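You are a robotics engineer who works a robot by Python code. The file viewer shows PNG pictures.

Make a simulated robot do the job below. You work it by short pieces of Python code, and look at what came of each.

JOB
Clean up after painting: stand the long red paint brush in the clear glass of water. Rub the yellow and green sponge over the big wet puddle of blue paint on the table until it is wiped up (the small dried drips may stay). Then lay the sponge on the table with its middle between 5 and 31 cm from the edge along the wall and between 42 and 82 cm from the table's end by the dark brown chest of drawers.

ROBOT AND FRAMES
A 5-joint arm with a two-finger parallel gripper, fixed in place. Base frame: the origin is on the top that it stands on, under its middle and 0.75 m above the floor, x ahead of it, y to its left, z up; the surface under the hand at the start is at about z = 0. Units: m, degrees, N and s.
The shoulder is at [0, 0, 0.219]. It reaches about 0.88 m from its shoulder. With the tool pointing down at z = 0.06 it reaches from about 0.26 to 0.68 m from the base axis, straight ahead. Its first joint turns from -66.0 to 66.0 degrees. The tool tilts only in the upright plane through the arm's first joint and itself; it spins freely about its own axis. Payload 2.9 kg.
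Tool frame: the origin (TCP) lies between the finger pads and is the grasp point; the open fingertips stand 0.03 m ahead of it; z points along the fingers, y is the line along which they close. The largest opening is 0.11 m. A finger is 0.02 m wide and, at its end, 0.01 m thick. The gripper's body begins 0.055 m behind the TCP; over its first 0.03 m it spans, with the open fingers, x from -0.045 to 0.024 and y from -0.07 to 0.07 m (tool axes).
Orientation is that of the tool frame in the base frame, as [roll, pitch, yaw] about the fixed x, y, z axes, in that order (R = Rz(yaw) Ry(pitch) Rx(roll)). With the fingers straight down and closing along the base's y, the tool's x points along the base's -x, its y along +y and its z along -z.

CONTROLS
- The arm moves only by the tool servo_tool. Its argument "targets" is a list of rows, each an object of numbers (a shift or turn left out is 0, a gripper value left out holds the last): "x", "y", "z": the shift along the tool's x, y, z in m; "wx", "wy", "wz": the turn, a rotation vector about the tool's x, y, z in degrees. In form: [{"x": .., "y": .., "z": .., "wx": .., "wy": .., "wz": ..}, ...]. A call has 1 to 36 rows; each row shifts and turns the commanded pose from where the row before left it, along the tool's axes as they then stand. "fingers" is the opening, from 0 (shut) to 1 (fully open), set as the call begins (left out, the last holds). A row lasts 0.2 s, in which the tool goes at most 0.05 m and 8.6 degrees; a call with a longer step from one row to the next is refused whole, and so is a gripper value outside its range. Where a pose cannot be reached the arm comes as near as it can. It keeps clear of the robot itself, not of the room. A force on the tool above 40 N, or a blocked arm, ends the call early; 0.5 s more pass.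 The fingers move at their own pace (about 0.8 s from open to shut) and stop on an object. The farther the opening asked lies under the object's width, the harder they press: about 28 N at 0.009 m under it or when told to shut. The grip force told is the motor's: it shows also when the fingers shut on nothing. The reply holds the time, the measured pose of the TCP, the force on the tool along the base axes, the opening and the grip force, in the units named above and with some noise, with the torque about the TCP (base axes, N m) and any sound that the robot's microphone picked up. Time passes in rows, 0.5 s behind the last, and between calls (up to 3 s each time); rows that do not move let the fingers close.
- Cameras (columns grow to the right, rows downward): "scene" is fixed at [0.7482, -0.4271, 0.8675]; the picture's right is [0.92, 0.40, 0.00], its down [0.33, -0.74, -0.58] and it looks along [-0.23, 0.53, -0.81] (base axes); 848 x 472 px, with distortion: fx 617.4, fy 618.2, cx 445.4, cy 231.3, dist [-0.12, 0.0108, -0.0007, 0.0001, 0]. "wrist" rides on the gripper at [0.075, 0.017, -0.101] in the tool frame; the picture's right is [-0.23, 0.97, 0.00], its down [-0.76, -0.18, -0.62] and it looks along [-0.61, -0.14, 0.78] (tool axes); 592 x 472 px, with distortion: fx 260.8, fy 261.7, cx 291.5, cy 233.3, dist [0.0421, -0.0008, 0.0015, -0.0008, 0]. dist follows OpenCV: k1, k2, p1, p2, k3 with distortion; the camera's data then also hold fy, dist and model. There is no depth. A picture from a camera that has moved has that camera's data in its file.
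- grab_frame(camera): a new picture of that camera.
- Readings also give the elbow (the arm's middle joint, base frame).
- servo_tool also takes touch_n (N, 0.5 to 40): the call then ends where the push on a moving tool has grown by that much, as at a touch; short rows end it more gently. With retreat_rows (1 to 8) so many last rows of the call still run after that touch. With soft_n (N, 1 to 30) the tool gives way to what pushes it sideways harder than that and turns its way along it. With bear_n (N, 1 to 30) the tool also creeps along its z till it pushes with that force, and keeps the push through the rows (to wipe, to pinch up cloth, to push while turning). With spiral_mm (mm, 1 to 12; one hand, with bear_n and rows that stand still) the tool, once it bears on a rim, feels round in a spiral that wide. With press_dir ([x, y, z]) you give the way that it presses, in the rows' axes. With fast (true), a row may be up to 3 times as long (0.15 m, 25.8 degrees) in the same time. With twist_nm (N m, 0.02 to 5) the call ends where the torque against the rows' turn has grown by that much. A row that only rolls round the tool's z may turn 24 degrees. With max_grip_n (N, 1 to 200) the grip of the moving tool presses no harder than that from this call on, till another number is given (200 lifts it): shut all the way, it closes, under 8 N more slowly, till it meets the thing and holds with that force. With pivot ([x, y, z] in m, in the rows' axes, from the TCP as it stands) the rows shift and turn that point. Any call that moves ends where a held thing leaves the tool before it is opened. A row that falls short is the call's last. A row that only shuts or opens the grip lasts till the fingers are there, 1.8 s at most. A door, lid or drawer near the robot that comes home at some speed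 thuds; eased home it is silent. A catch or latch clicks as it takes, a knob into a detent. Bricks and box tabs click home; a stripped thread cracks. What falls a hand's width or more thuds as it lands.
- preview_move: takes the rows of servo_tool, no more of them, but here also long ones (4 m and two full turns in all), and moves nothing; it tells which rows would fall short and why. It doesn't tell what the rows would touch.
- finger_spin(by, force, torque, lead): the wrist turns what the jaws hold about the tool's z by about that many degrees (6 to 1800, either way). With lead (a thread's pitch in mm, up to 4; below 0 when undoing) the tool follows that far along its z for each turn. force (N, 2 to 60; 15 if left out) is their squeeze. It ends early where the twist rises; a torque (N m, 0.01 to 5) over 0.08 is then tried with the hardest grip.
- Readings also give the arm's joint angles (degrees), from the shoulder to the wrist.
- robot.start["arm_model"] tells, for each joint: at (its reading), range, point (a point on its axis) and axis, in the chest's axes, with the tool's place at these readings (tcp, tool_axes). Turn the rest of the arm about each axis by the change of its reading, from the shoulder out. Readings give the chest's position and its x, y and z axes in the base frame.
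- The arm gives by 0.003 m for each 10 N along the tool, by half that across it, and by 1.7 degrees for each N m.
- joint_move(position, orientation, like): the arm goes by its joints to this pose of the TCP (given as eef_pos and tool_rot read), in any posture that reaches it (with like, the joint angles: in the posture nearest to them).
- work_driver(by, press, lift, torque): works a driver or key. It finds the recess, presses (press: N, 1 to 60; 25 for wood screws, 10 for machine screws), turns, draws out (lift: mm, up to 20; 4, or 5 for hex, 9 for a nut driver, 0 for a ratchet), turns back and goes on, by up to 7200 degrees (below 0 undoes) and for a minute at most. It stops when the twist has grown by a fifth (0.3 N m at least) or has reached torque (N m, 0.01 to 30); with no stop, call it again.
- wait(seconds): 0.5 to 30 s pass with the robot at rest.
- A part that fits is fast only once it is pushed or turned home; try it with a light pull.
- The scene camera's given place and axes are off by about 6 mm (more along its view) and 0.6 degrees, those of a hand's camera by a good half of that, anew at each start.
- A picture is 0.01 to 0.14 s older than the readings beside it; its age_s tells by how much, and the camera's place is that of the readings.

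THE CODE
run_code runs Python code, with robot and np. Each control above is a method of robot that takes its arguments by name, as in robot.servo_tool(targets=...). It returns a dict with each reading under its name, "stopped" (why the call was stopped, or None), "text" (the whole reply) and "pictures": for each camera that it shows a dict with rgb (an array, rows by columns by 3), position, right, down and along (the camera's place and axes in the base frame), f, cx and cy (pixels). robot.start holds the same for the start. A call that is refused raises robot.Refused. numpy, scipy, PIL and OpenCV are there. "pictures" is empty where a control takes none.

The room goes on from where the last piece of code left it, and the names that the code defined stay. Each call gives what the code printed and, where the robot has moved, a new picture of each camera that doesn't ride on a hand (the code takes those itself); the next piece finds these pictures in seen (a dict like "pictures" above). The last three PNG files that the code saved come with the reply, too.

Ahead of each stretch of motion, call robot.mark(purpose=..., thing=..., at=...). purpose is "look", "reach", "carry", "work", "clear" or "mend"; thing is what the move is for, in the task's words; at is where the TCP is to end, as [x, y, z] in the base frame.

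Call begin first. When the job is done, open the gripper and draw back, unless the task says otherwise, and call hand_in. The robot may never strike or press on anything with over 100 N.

Request:
begin()

```text
The code runs in /workdir/runs/start0.
t: 0.0
eef_pos: [0.3606, -0.0854, 0.3425]
tool_rot: [-179.9, 0.0, -179.9]
force: [-0.9, -0.1, -1.0]
ft_torque: [0.01, 0.0, -0.02]
gripper_width: 0.1101
finger_force: 0.0
joint angles: [13.3, 0.3, 0.0, 97.1, 0.0, 82.6, -13.3]
elbow: [0.0318, -0.0066, 0.562]
chest position: [-0.0005, 0.0002, 0.2182]
chest axes: [[1.0, 0.0004, 0.0], [-0.0004, 1.0, 0.0], [0.0, 0.0, 1.0]]
at 0 s; pictures: scene
```

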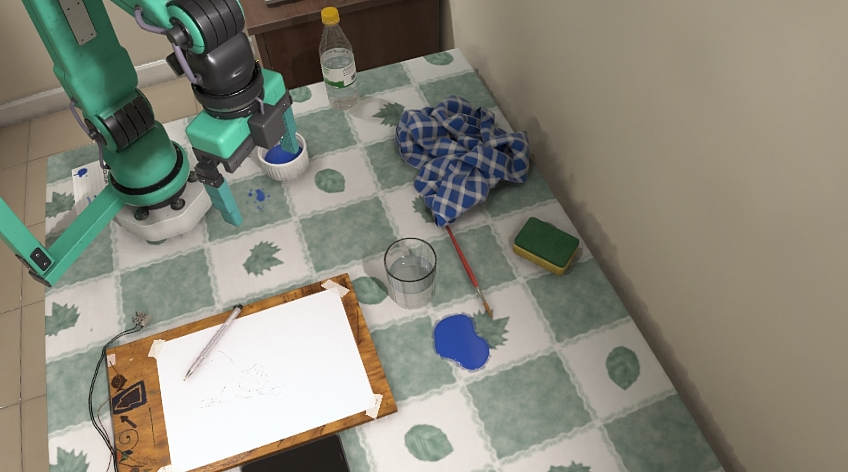

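```python
import cv2, numpy as np
from PIL import Image
print({k:v for k,v in robot.start.items() if k not in('pictures','text')})
s=robot.grab_frame(camera='scene'); w=robot.grab_frame(camera='wrist')
print(s.keys())
S0=s['pictures']['scene']; W0=w['pictures']['wrist']
for P in (S0,W0): print({k:v for k,v in P.items() if k!='rgb'})
Image.fromarray(S0['rgb']).resize((1696,944),Image.LANCZOS).save('s0.png')
Image.fromarray(W0['rgb']).resize((1184,944),Image.LANCZOS).save('w0.png')
Image.fromarray(S0['rgb'][180:400,360:620]).resize((1300,1100),Image.LANCZOS).save('c0.png')
```

```text
{'stopped': None, 't': 0.0, 'eef_pos': [0.3606, -0.0854, 0.3425], 'tool_rot': [-179.9, 0.0, -179.9], 'force': [-0.9, -0.1, -1.0], 'ft_torque': [0.01, 0.0, -0.02], 'gripper_width': 0.1101, 'finger_force': 0.0, 'joint angles': [13.3, 0.3, 0.0, 97.1, 0.0, 82.6, -13.3], 'elbow': [0.0318, -0.0066, 0.562], 'chest position': [-0.0005, 0.0002, 0.2182], 'chest axes': [[1.0, 0.0004, 0.0], [-0.0004, 1.0, 0.0], [0.0, 0.0, 1.0]], 'arm_model': {'at': [13.27, 0.31, 0.0, 97.1, 0.0, 82.58, -13.29], 'range': [[-64.0, 64.0], [-84.0, 118.0], [0.0, 0.0], [2.0, 147.0], [0.0, 0.0], [-107.0, 124.0], [-172.0, 172.0]], 'point': [[0.0, 0.0, -0.119], [0.0, 0.0, 0.0], [0.0005, -0.0001, 0.102], [0.0301, -0.0071, 0.3398], [0.1388, -0.0327, 0.3547], [0.3619, -0.0853, 0.3248], [0.3619, -0.0853, 0.2588]], 'axis': [[0.0, 0.0, -1.0], [0.2295, 0.9733, 0.0], [0.0, 0.0, 0.0], [0.2295, 0.9733, 0.0], [0.0, 0.0, 0.0], [0.2295, 0.9733, 0.0], [0.0001, 0.0, -1.0]], 'slides': [False, False, False, False, False, False, False], 'tcp': [0.3619, -0.0853, 0.1238], 'tool_axes': [[-1.0, -0.0004, -0.0001], [-0.0004, 1.0, 0.0], [0.0001, 0.0, -1.0]]}}
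dict_keys(['stopped', 'text', 'taken', 'pictures'])
{'position': array([ 0.7482, -0.4271,  0.8675]), 'right': array([0.9158, 0.4016, 0.    ]), 'down': array([ 0.3263, -0.7441, -0.5829]), 'along': array([-0.2341,  0.5338, -0.8125]), 'f': 617.4, 'cx': 445.4, 'cy': 231.3, 'fy': 618.2, 'dist': array([-1.20e-01,  1.08e-02, -7.00e-04,  1.00e-04,  0.00e+00]), 'model': 'radial', 'age_s': 0.11}
{'position': array([ 0.288 , -0.0676,  0.4443]), 'right': array([2.264e-01, 9.740e-01, 3.000e-04]), 'down': array([ 0.7622, -0.1774,  0.6226]), 'along': array([ 0.6065, -0.1408, -0.7825]), 'f': 260.8, 'cx': 291.5, 'cy': 233.3, 'fy': 261.7, 'dist': array([ 0.0421, -0.0008,  0.0015, -0.0008,  0.    ]), 'model': 'radial', 'age_s': 0.113}
at 0 s; pictures: s0.png, w0.png, c0.png
```

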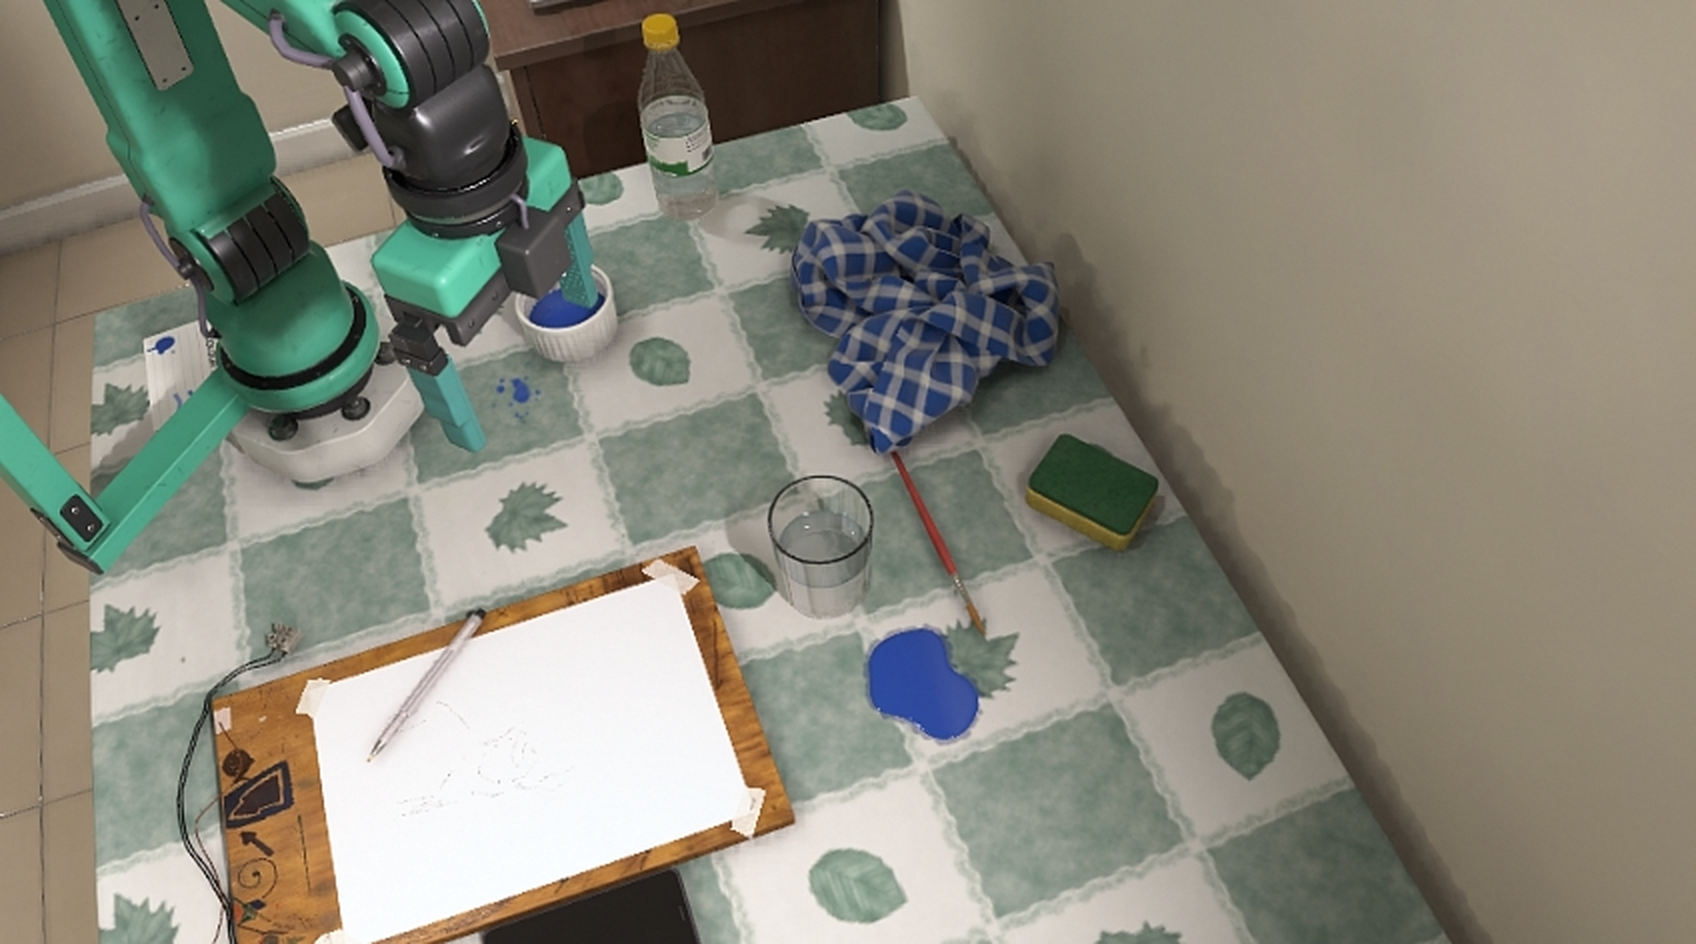

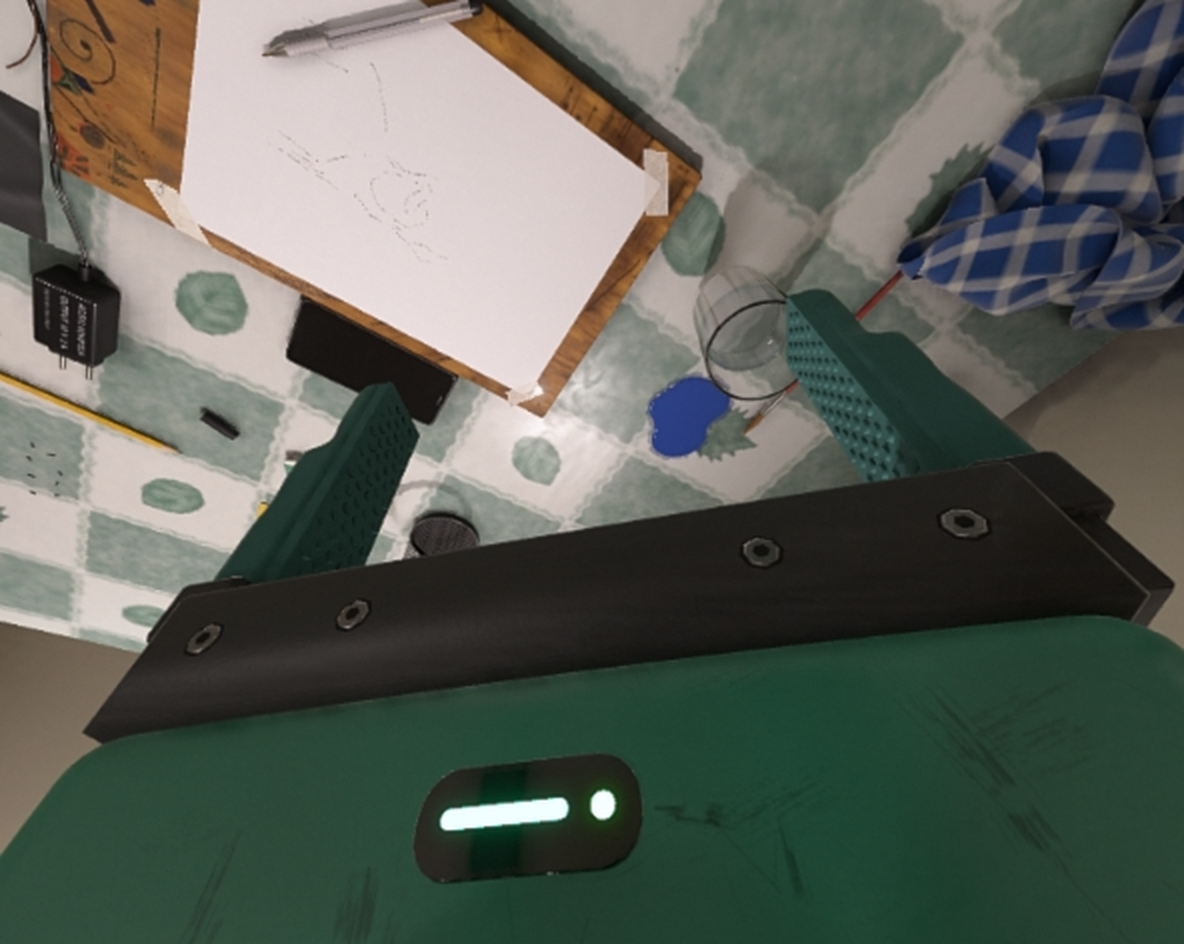

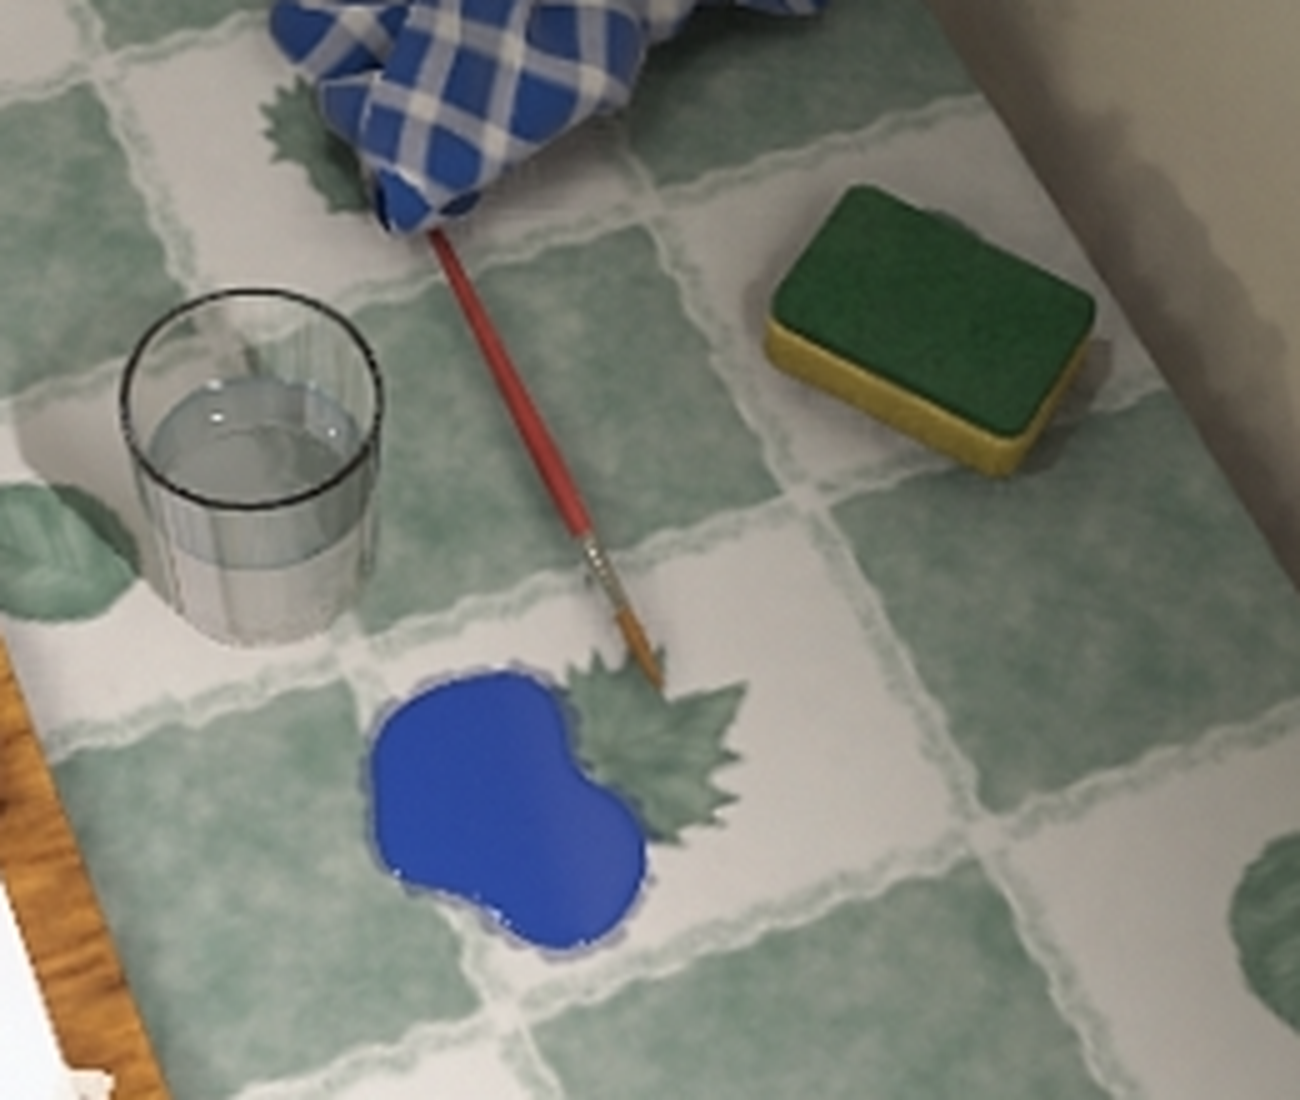

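```python
from scipy.spatial.transform import Rotation as Rot
def K(P): return np.array([[P['f'],0,P['cx']],[0,P['fy'],P['cy']],[0,0,1]],float)
def Rc(P): return np.array([P['right'],P['down'],P['along']],float)
def ray(P,u,v):
    n=cv2.undistortPoints(np.array([[[u,v]]],float),K(P),np.array(P['dist'],float))[0,0]
    d=Rc(P).T@np.array([n[0],n[1],1.]); return np.array(P['position'],float),d/np.linalg.norm(d)
def hit(P,u,v,z=0):
    o,d=ray(P,u,v); return o+d*(z-o[2])/d[2]
def proj(P,X):
    X=np.atleast_2d(np.array(X,float)); Xc=(X-P['position'])@Rc(P).T
    return cv2.projectPoints(Xc,np.zeros(3),np.zeros(3),K(P),np.array(P['dist'],float))[0][:,0,:]
def tri(obs):
    A=np.zeros((3,3));b=np.zeros(3);rs=[]
    for P,u,v in obs:
        o,d=ray(P,u,v);M=np.eye(3)-np.outer(d,d);A+=M;b+=M@o;rs.append((M,o))
    X=np.linalg.solve(A,b);return X,[round(float(np.linalg.norm(M@(X-o))),4) for M,o in rs]
def top(P,x0,x1,y0,y1,z=0,res=0.0005,grid=0.05):
    xs=np.arange(x0,x1,res); ys=np.arange(y1,y0,-res)
    X,Y=np.meshgrid(xs,ys); pts=np.c_[X.ravel(),Y.ravel(),np.full(X.size,z)]
    uv=proj(P,pts).astype(np.float32)
    bad=((pts-P['position'])@P['along'])<0.01; uv[bad]=-10
    im=cv2.remap(P['rgb'],uv[:,0].reshape(X.shape),uv[:,1].reshape(X.shape),cv2.INTER_CUBIC).copy()
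    if grid:
        for gx in np.arange(np.ceil(x0/grid)*grid,x1,grid):
            c=int(round((gx-x0)/res)); cv2.line(im,(c,0),(c,im.shape[0]),(255,255,0),1); cv2.putText(im,'%.2f'%gx,(c+2,14),0,0.5,(255,0,0),1)
        for gy in np.arange(np.ceil(y0/grid)*grid,y1,grid):
            r=int(round((y1-gy)/res)); cv2.line(im,(0,r),(im.shape[1],r),(255,255,0),1); cv2.putText(im,'%.2f'%gy,(2,r-2),0,0.5,(255,0,0),1)
    return im
def save(a,n): Image.fromarray(a).save(n)
def crop(P,u0,u1,v0,v1,k,n):
    a=P['rgb'] if isinstance(P,dict) else P
    Image.fromarray(a[v0:v1,u0:u1]).resize(((u1-u0)*k,(v1-v0)*k),Image.LANCZOS).save(n)
np.set_printoptions(precision=4,suppress=True)
save(top(S0,-0.2,0.9,-0.45,0.65,res=0.001,grid=0.1),'t0.png')
save(top(S0,0.25,0.8,-0.2,0.35),'t1.png')
save(top(W0,0.25,0.8,-0.2,0.35),'t2.png')
```

```text
at 0 s; pictures: t0.png, t1.png, t2.png
```

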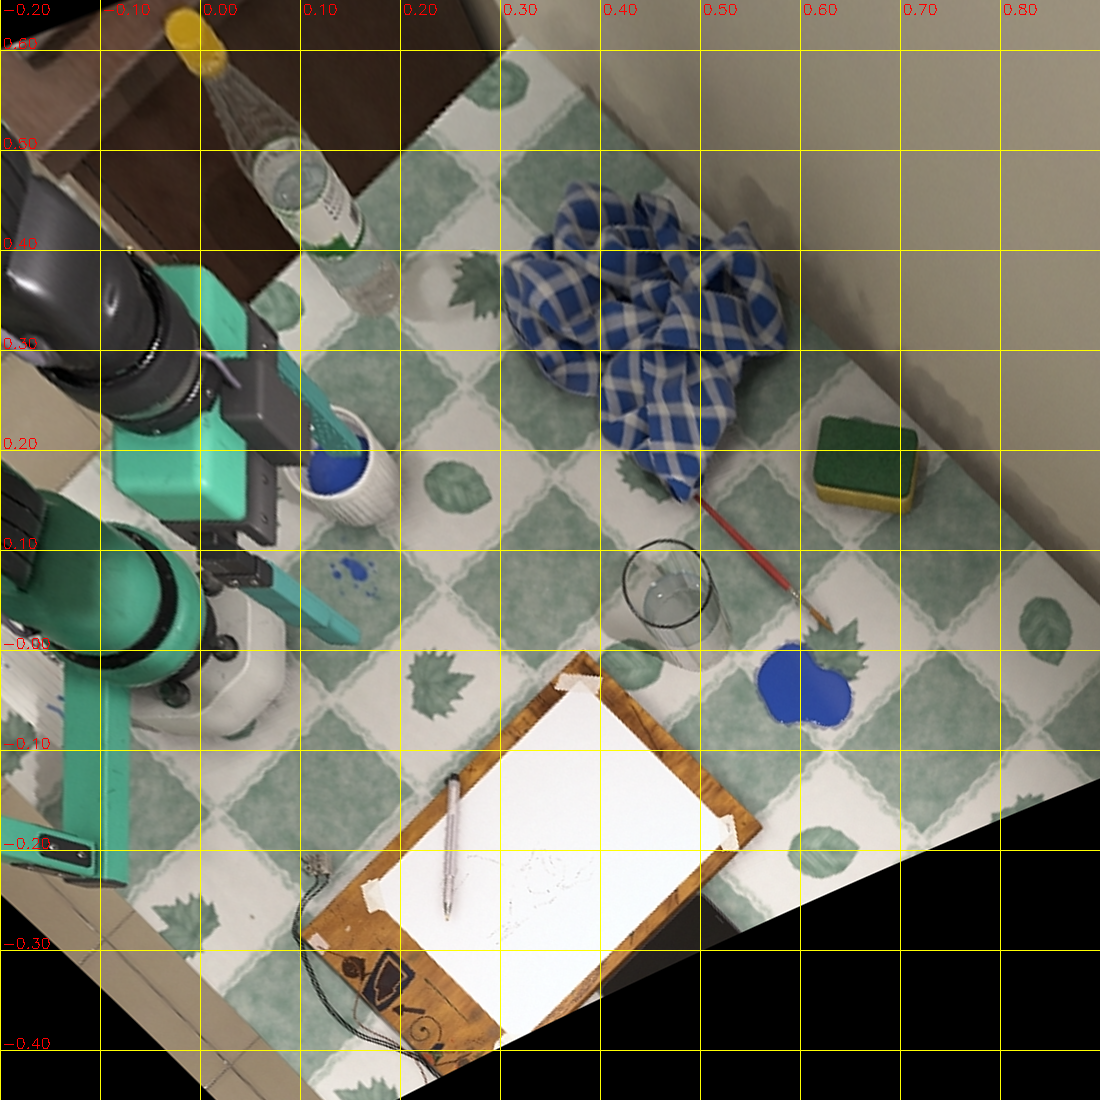

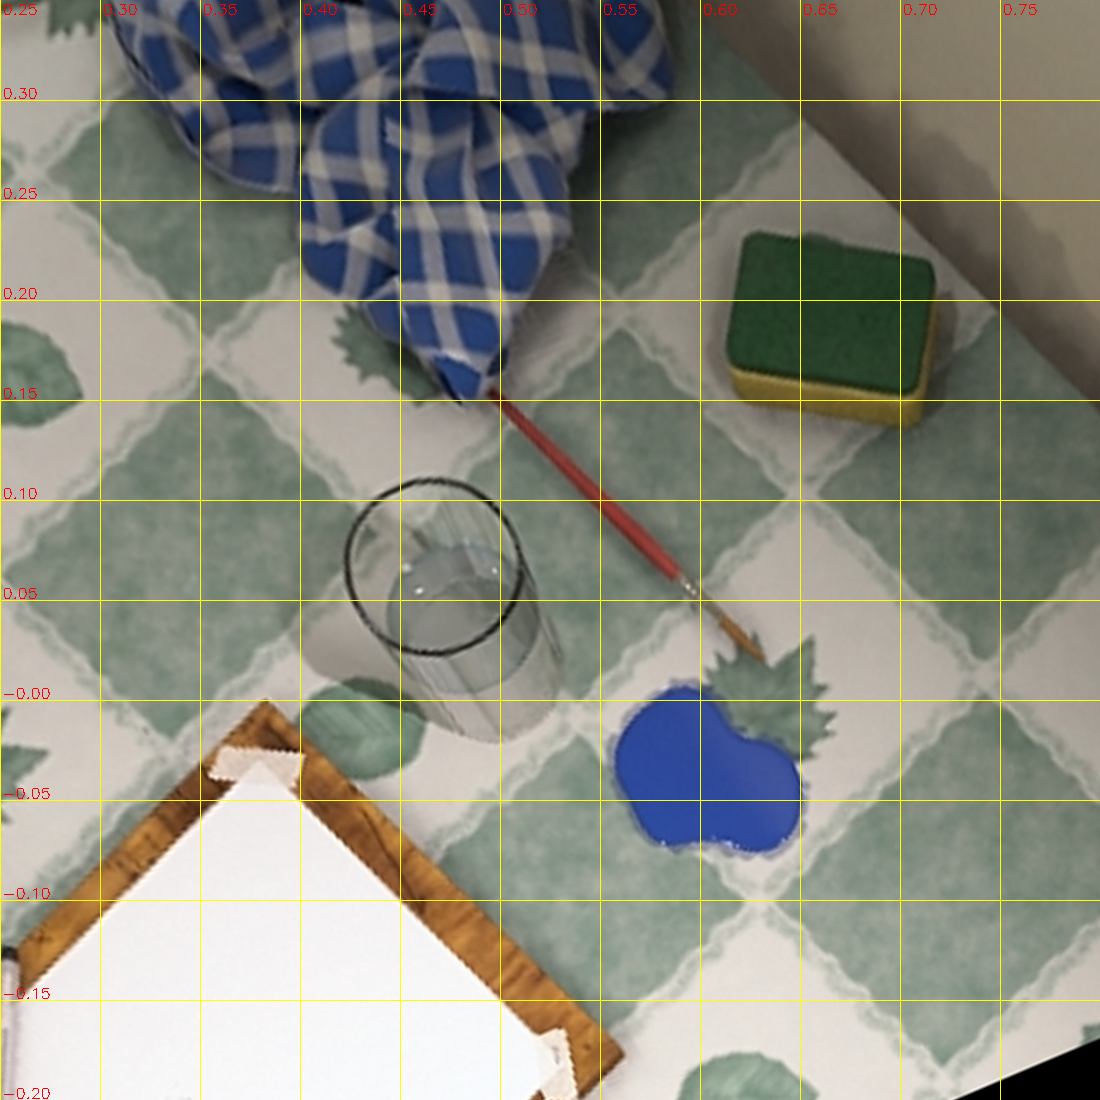

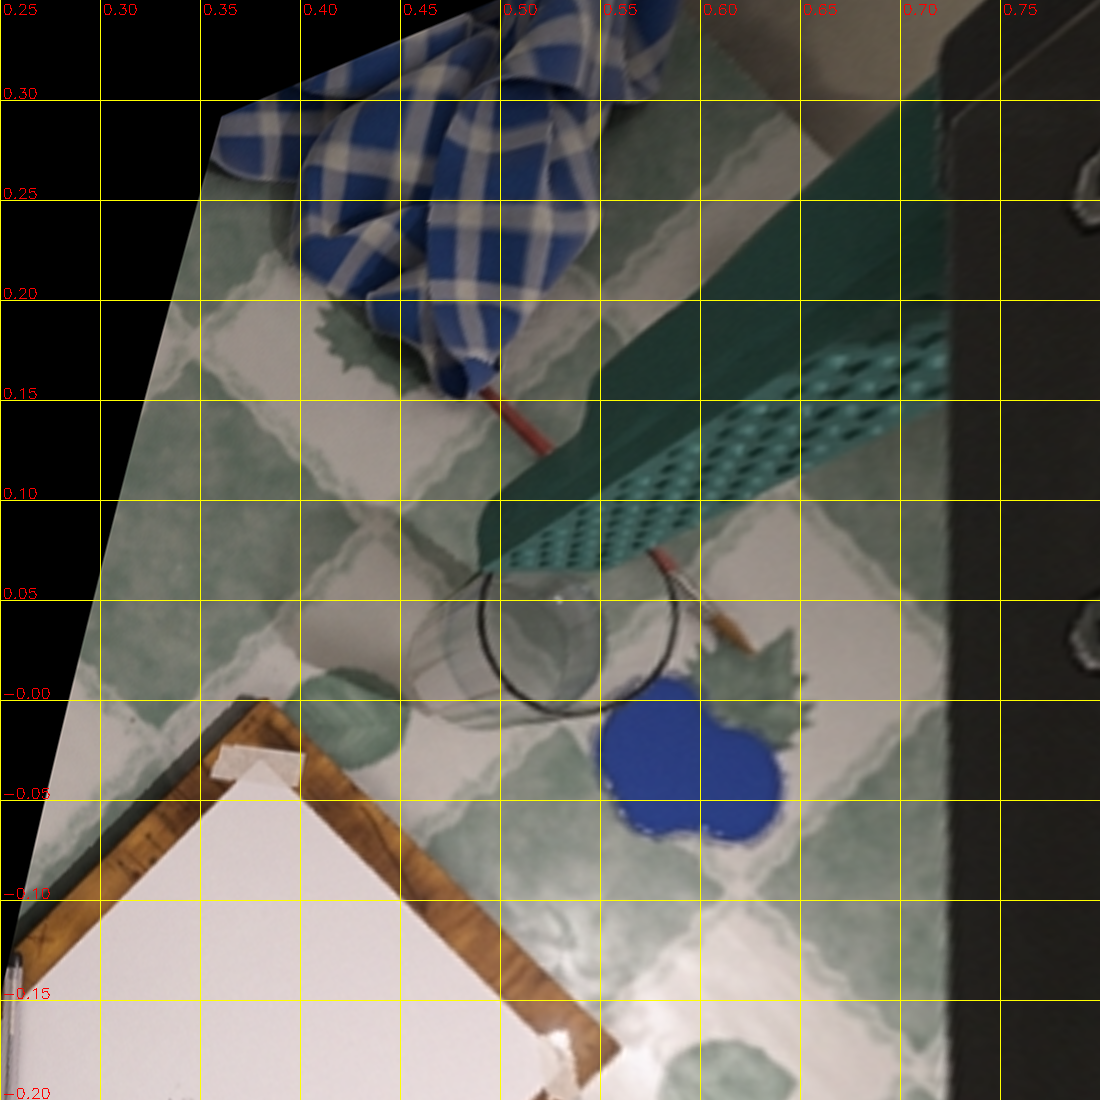

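```python
def Rtool(r): return Rot.from_euler('xyz',r['tool_rot'],degrees=True).as_matrix()
def avg(cam,n=6):
    Ps=[robot.grab_frame(camera=cam)['pictures'][cam] for _ in range(n)]
    P=dict(Ps[-1]); P['rgb']=np.mean([p['rgb'].astype(float) for p in Ps],0).round().astype(np.uint8)
    for k in('position','right','down','along'): P[k]=np.mean([p[k] for p in Ps],0)
    return P
S0=avg('scene');W0=avg('wrist')
def overlay(P,u0,u1,v0,v1,k,lines,n):
    im=np.array(Image.fromarray(P['rgb'][v0:v1,u0:u1]).resize(((u1-u0)*k,(v1-v0)*k),Image.LANCZOS))
    for L,c in lines:
        uv=(proj(P,L)-[u0,v0]+0.5)*k-0.5
        if len(uv)==1: cv2.circle(im,tuple(int(round(a)) for a in uv[0]),3,c,-1)
        else: cv2.polylines(im,[uv.round().astype(np.int32)],False,c,1,cv2.LINE_AA)
    save(im,n)
p0=np.array(robot.start['eef_pos']);R0=Rtool(robot.start)
def rect(x0,x1,y0,y1,z): return np.array([[x0,y0,z],[x1,y0,z],[x1,y1,z],[x0,y1,z],[x0,y0,z]])
T=lambda L:L@R0.T+p0
lines=[(T(rect(-.045,.024,-.07,.07,-.055)),(255,0,0)),(T(rect(-.045,.024,-.07,.07,-.085)),(255,255,0)),(T(rect(-.01,.01,-.065,-.055,.03)),(255,0,255)),(T(rect(-.01,.01,.065,.055,.03)),(255,0,255))]
overlay(S0,150,330,30,240,5,lines,'g0.png')
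overlay(W0,0,592,0,472,2,lines,'g1.png')
crop(S0,420,480,200,260,16,'g2.png')
print(W0['position'])
```

```text
[ 0.288  -0.0676  0.4443]
at 0 s; pictures: g0.png, g1.png, g2.png
```

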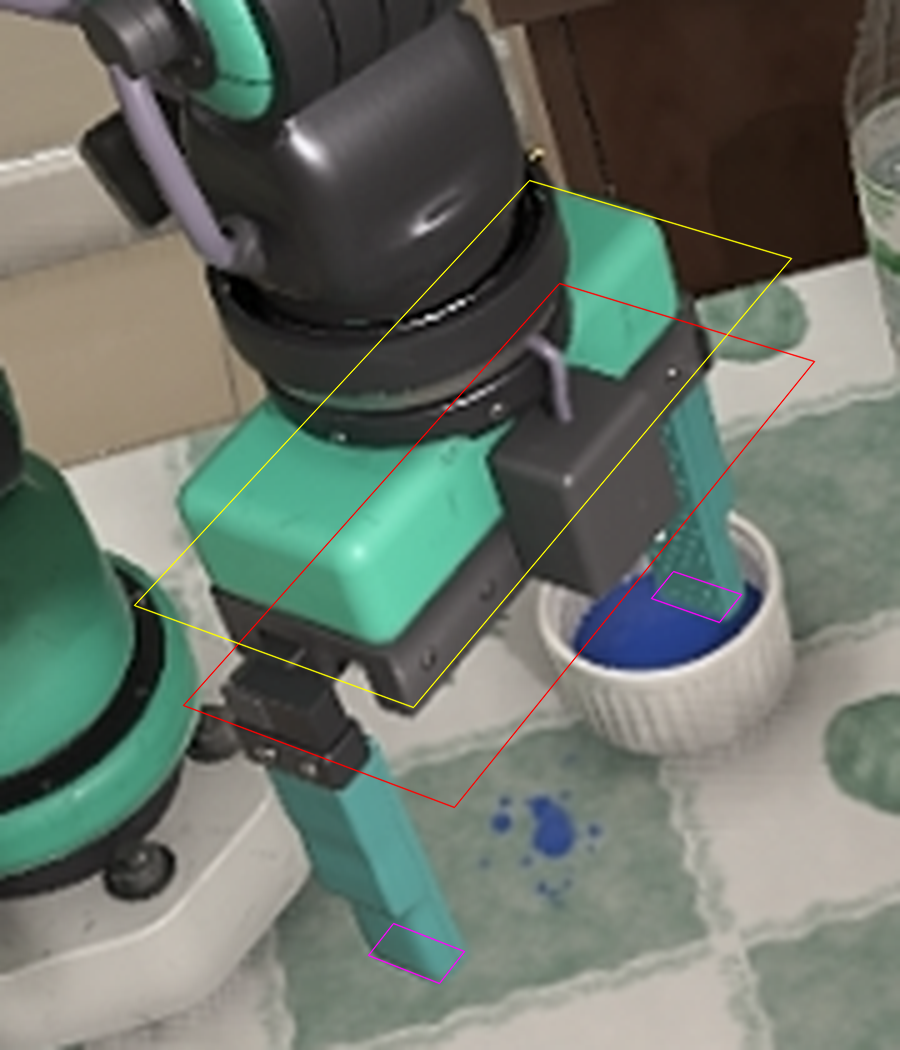

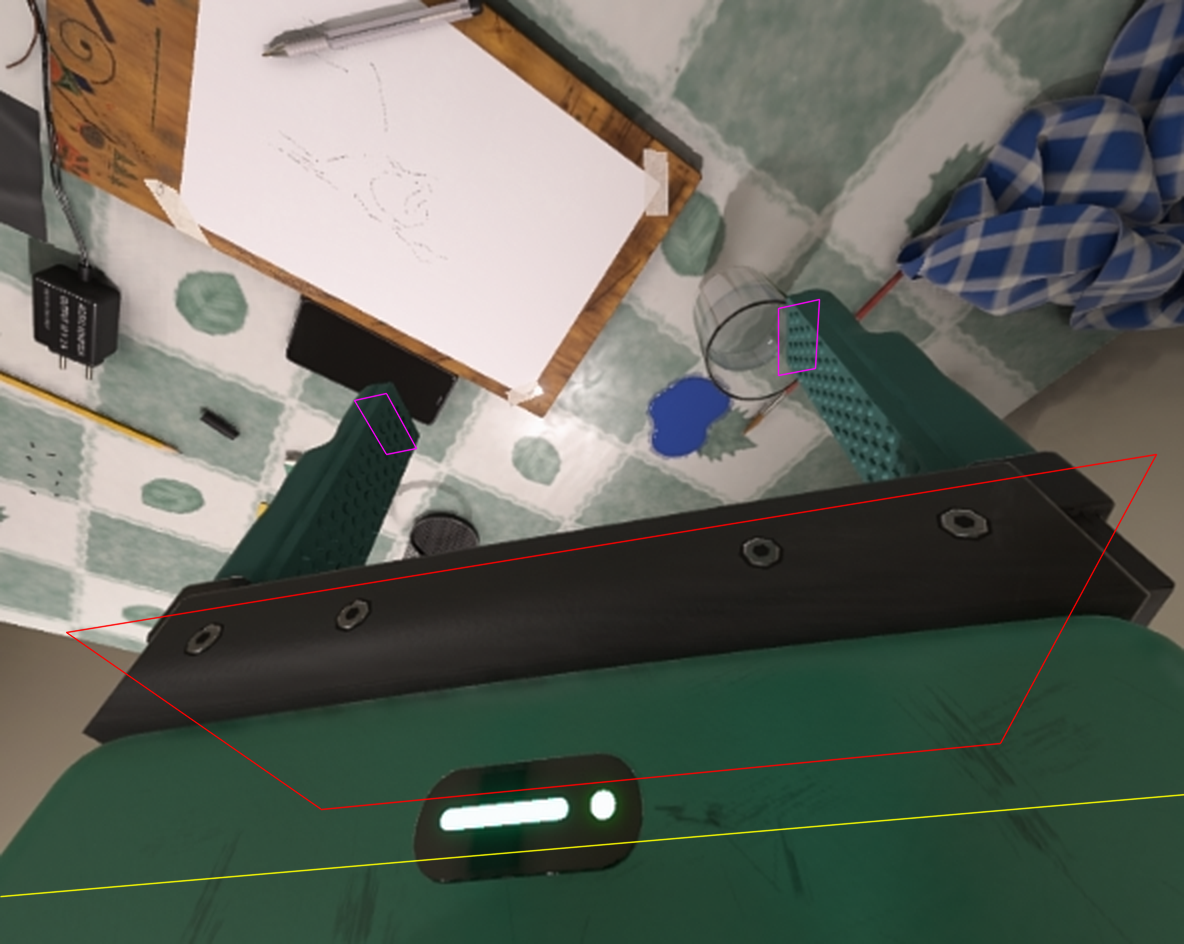

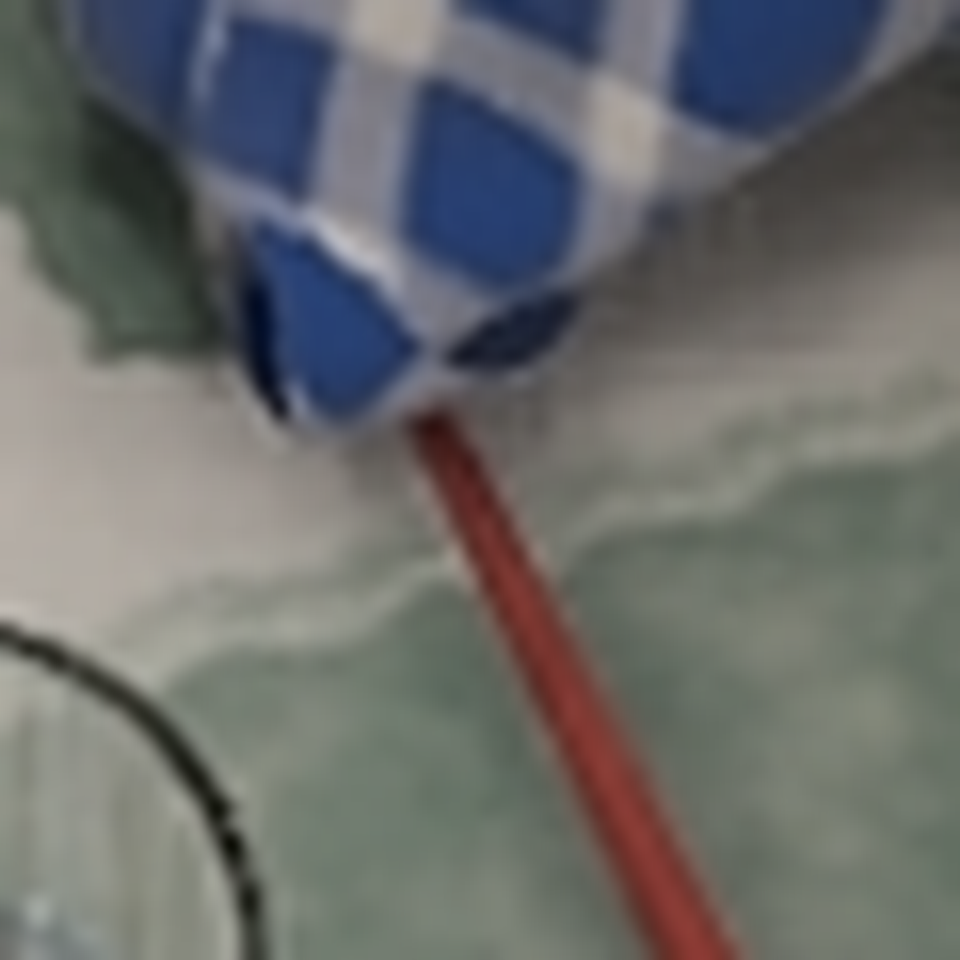

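```python
from scipy.interpolate import PchipInterpolator
RD=np.diag([-1.,1,-1])
def Rz(a): return Rot.from_euler('z',a,degrees=True).as_matrix()
def Ry(a): return Rot.from_euler('y',a,degrees=True).as_matrix()
def azi(p): return np.degrees(np.arctan2(p[1],p[0]))
def Rq(q): return Rz(azi(q))@Ry(-q[3])@Rz(-q[4])@RD   # q=[x,y,z,tilt,j7]
def q_of(r):
    p=np.array(r['eef_pos']);R=Rtool(r);M=Rz(-azi(p))@R
    t=np.degrees(np.arctan2(M[0,2],-M[2,2]));N=Ry(t)@M@RD
    return np.r_[p,t,-np.degrees(np.arctan2(N[1,0],N[0,0]))]
def rows_of(qs):
    rows=[]
    for a,b in zip(qs[:-1],qs[1:]):
        Ra,Rb=Rq(a),Rq(b);d=Ra.T@(b[:3]-a[:3]);w=Rot.from_matrix(Ra.T@Rb).as_rotvec(degrees=True)
        rows.append(dict(zip(('x','y','z','wx','wy','wz'),map(float,np.r_[d,w]))))
    return rows
def path(wps,step=0.03,ang=7.0,ease=True):
    W=np.array(wps,float)
    cost=lambda a,b:max(np.linalg.norm(b[:3]-a[:3])/step,np.degrees(Rot.from_matrix(Rq(a).T@Rq(b)).magnitude())/ang,1e-6)
    s=np.r_[0,np.cumsum([cost(a,b) for a,b in zip(W[:-1],W[1:])])]
    f=PchipInterpolator(s,W);u=np.linspace(0,s[-1],400);Q=f(u)
    c=np.r_[0,np.cumsum([cost(a,b) for a,b in zip(Q[:-1],Q[1:])])]
    n=int(np.ceil(c[-1]))
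    w=np.ones(n)
    if ease: w=np.r_[0.55,np.ones(max(n-1,0)),0.45]
    t=np.r_[0,np.cumsum(w)]/w.sum()*c[-1]
    return f(np.interp(t,c,u))
def show(r):
    print({k:r.get(k) for k in('t','stopped','eef_pos','tool_rot','force','ft_torque','gripper_width','finger_force','joint angles')}, 'q',q_of(r))
    for l in r['text'].split('\n'):
        if not l.startswith(('t:','eef_pos','tool_rot','force','ft_torque','gripper_width','finger_force','joint angles','elbow','chest')): print('  |',l)
qc=np.array([0.3610,-0.0853,0.3423,0,-13.29]); last=robot.start
def go(wps,step=0.03,ang=7.0,ease=True,hold=0,**kw):
    global qc,last
    Q=path([qc]+list(wps),step,ang,ease);rows=rows_of(Q)+[{'x':0.0}]*hold
    r=robot.servo_tool(targets=rows,**kw);last=r
    qc=Q[-1].copy() if r['stopped'] is None else q_of(r)
    show(r);return r
def prev(wps,q0=None,step=0.04,ang=8):
    Q=path([qc if q0 is None else q0]+list(wps),step,ang,False);print(len(Q)-1,robot.preview_move(targets=rows_of(Q))['text'])
g=np.array([0.523,0.124])
q1=np.r_[g,0.13,0,azi(g)+44]
prev([q1])
robot.mark(purpose='reach',thing='long red paint brush',at=[0.523,0.124,0.032])
r=go([np.r_[0.49,0.085,0.21,0,43],q1],step=0.04,fingers=0.3)
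W1=avg('wrist');S1=avg('scene');r1=r
crop(W1,0,592,0,472,2,'w1.png')
save(top(W1,0.4,0.75,-0.1,0.25,res=0.00033),'t1.png')
```

```text
9 every row is in reach
{'t': 2.7, 'stopped': None, 'eef_pos': [0.5234, 0.1228, 0.1299], 'tool_rot': [179.8, 0.0, 135.8], 'force': [-0.1, 0.4, 0.2], 'ft_torque': [0.0, -0.03, 0.01], 'gripper_width': 0.0329, 'finger_force': 0.1, 'joint angles': [-13.3, 36.9, 0.0, 82.7, 0.0, 60.3, 57.4]} q [ 0.5234  0.1228  0.1299  0.1685 57.404 ]
  | joints allow a turn about the tool's z of: [110.0, -230.0]
at 3 s; pictures: scene, w1.png, t1.png
```

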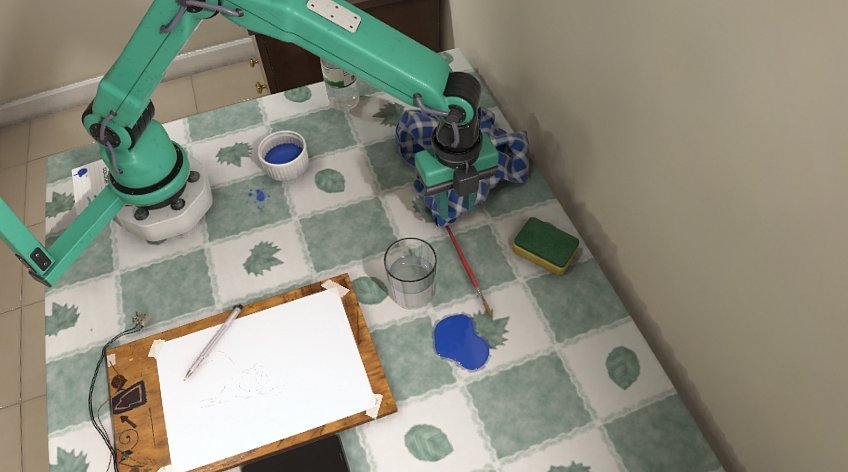

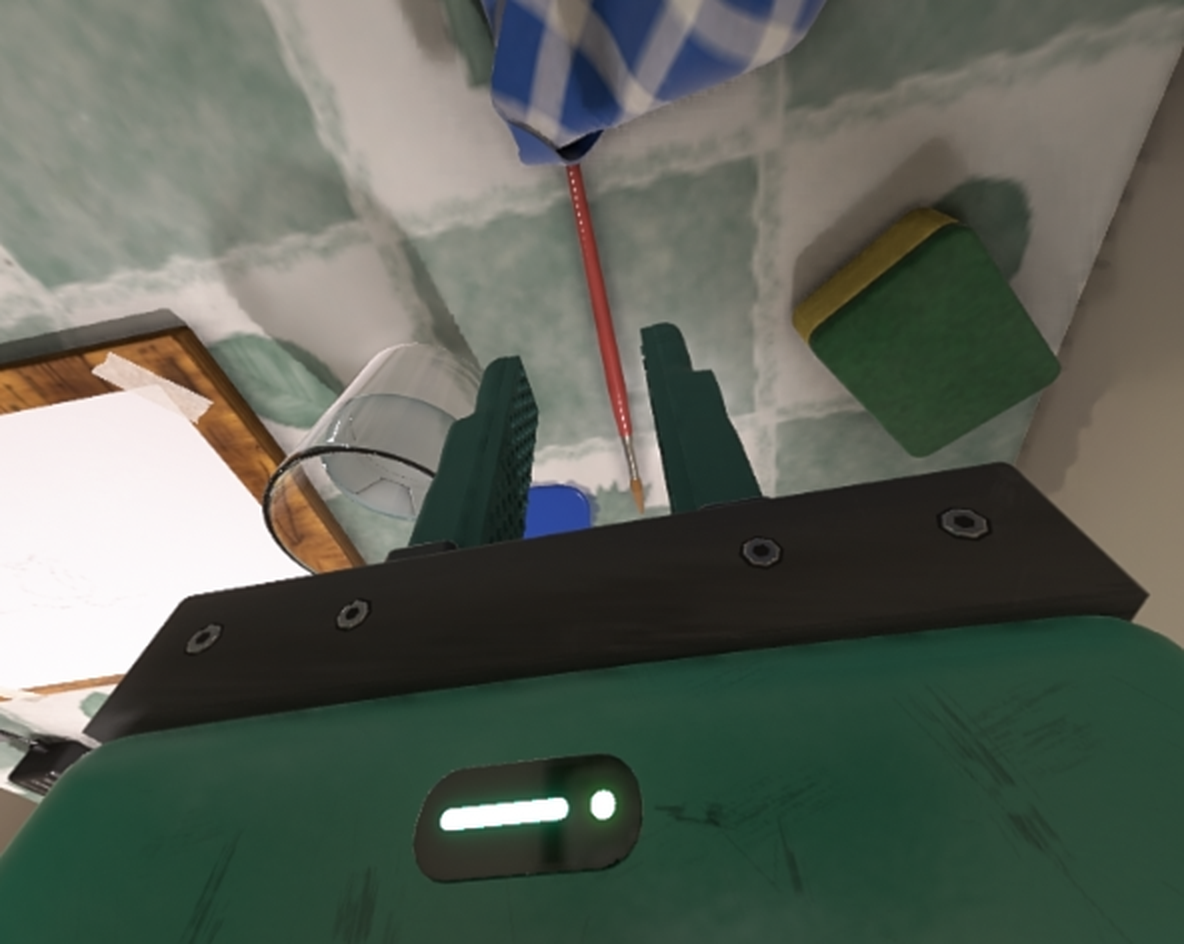

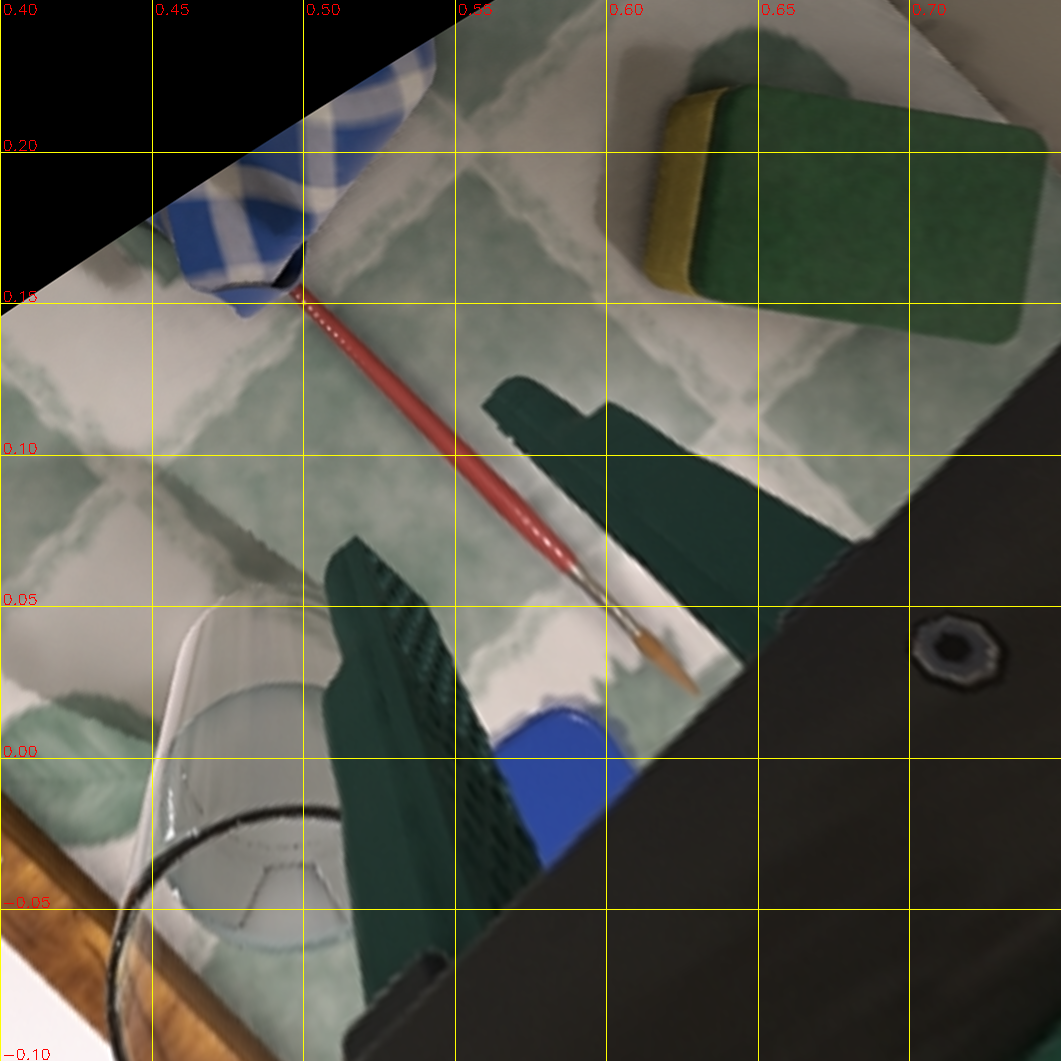

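```python
from scipy.optimize import least_squares
def patch(P,c,h,z=0,res=0.0005):
    im=top(P,c[0]-h,c[0]+h-1e-9,c[1]-h+1e-9,c[1]+h,z,res,0).astype(np.float32)
    g_=np.log(im[...,0]+5); return g_-cv2.GaussianBlur(g_,(0,0),20)
def match(Pa,Pb,c,h=0.022,m=0.016,res=0.0005):
    a=patch(Pa,c,h+m);n=int(round(m/res));a=a[n:-n,n:-n];b=patch(Pb,c,h+m)
    a=cv2.GaussianBlur(a,(0,0),1.5);b=cv2.GaussianBlur(b,(0,0),1.5)
    M=cv2.matchTemplate(b,a,cv2.TM_CCOEFF_NORMED);_,mx,_,l=cv2.minMaxLoc(M)
    return np.array([(l[0]-n)*res,-(l[1]-n)*res]),mx
feats=[(0.445,0.087),(0.555,0.2),(0.648,0.105),(0.535,-0.01),(0.352,0.172),(0.63,-0.1),(0.66,-0.2),(0.42,-0.005),(0.245,0.06),(0.24,-0.035),(0.63,-0.06),(0.575,-0.06),(0.335,-0.02),(0.72,-0.19),(0.425,0.165),(0.39,0.03),(0.50,0.125),(0.6,0.065)]
for c in feats:
    print(c,[ (np.round(d*1000,1),round(s_,2)) for d,s_ in (match(S0,W0,c),match(S0,W1,c))])
crop(W1,220,380,140,260,8,'f1.png')
```

```text
(0.445, 0.087) [(array([-8.5,  5.5]), 0.43), (array([-4.5,  9.5]), 0.43)]
(0.555, 0.2) [(array([-9.5,  4. ]), 0.69), (array([-14.5,  16. ]), 0.33)]
(0.648, 0.105) [(array([-12.,   4.]), 0.27), (array([-16. ,  -2.5]), 0.34)]
(0.535, -0.01) [(array([-10. , -10.5]), 0.49), (array([14.5, -3. ]), 0.18)]
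(0.352, 0.172) [(array([ 1., -3.]), 0.31), (array([16.,  5.]), 0.22)]
(0.63, -0.1) [(array([-9.5,  5.5]), 0.98), (array([-13.,  16.]), 0.31)]
(0.66, -0.2) [(array([-10.5,   6. ]), 0.5), (array([-7.5, 14. ]), 0.3)]
(0.42, -0.005) [(array([-6.5,  5.5]), 0.94), (array([-3., 10.]), 0.79)]
(0.245, 0.06) [(array([-16.,  16.]), 0.0), (array([-16.,  16.]), 0.0)]
(0.24, -0.035) [(array([16.,  6.]), 0.16), (array([-16.,  16.]), 0.0)]
(0.63, -0.06) [(array([-11.5,   5.5]), 0.96), (array([12.5,  9. ]), 0.31)]
(0.575, -0.06) [(array([-8. ,  5.5]), 0.96), (array([-8.5, 13.5]), 0.16)]
(0.335, -0.02) [(array([-7.5,  5.5]), 0.81), (array([ 6., 16.]), 0.41)]
(0.72, -0.19) [(array([ 9.5, 16. ]), 0.14), (array([16. ,  9.5]), 0.19)]
(0.425, 0.165) [(array([-8. ,  4.5]), 0.91), (array([-14. ,  -0.5]), 0.32)]
(0.39, 0.03) [(array([-7.5,  5. ]), 0.99), (array([-3. ,  9.5]), 0.96)]
(0.5, 0.125) [(array([-8.5,  4. ]), 0.5), (array([-9.,  2.]), 0.4)]
(0.6, 0.065) [(array([ 2., -1.]), 0.39), (array([ -1.5, -16. ]), 0.17)]
at 3 s; pictures: f1.png
```

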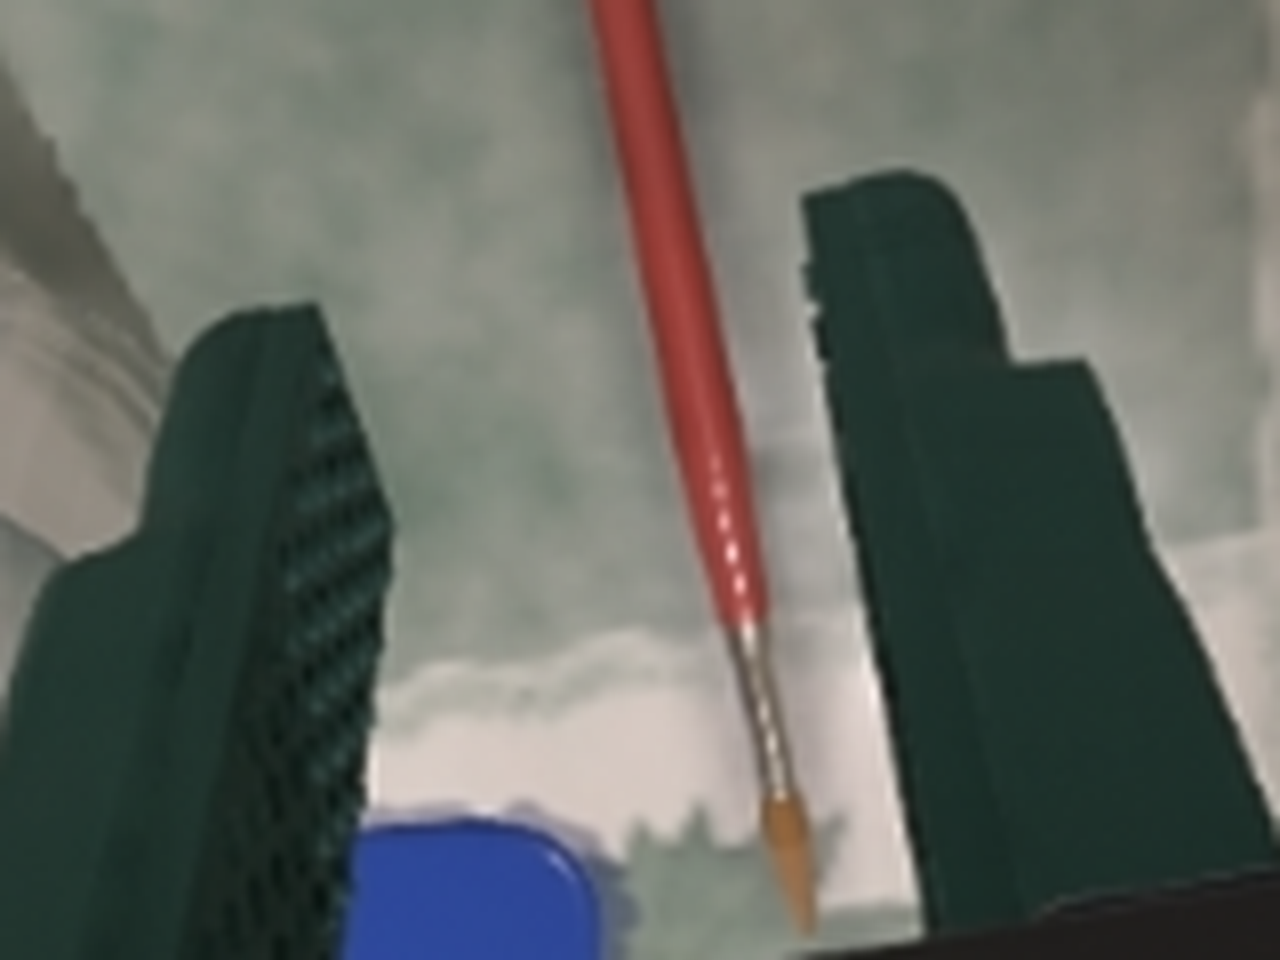

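```python
def hp(P,box,res):
    im=top(P,*box,0,res,0).astype(np.float32);g_=np.log(im[...,0]+8)
    return cv2.GaussianBlur(g_,(0,0),0.0009/res)-cv2.GaussianBlur(g_,(0,0),0.004/res),im
from matplotlib.path import Path
```

```text
Traceback (most recent call last):
  File "code6", line 5, in <module>
    from matplotlib.path import Path
ModuleNotFoundError: No module named 'matplotlib'
at 3 s; pictures: none, as the robot has not moved
```

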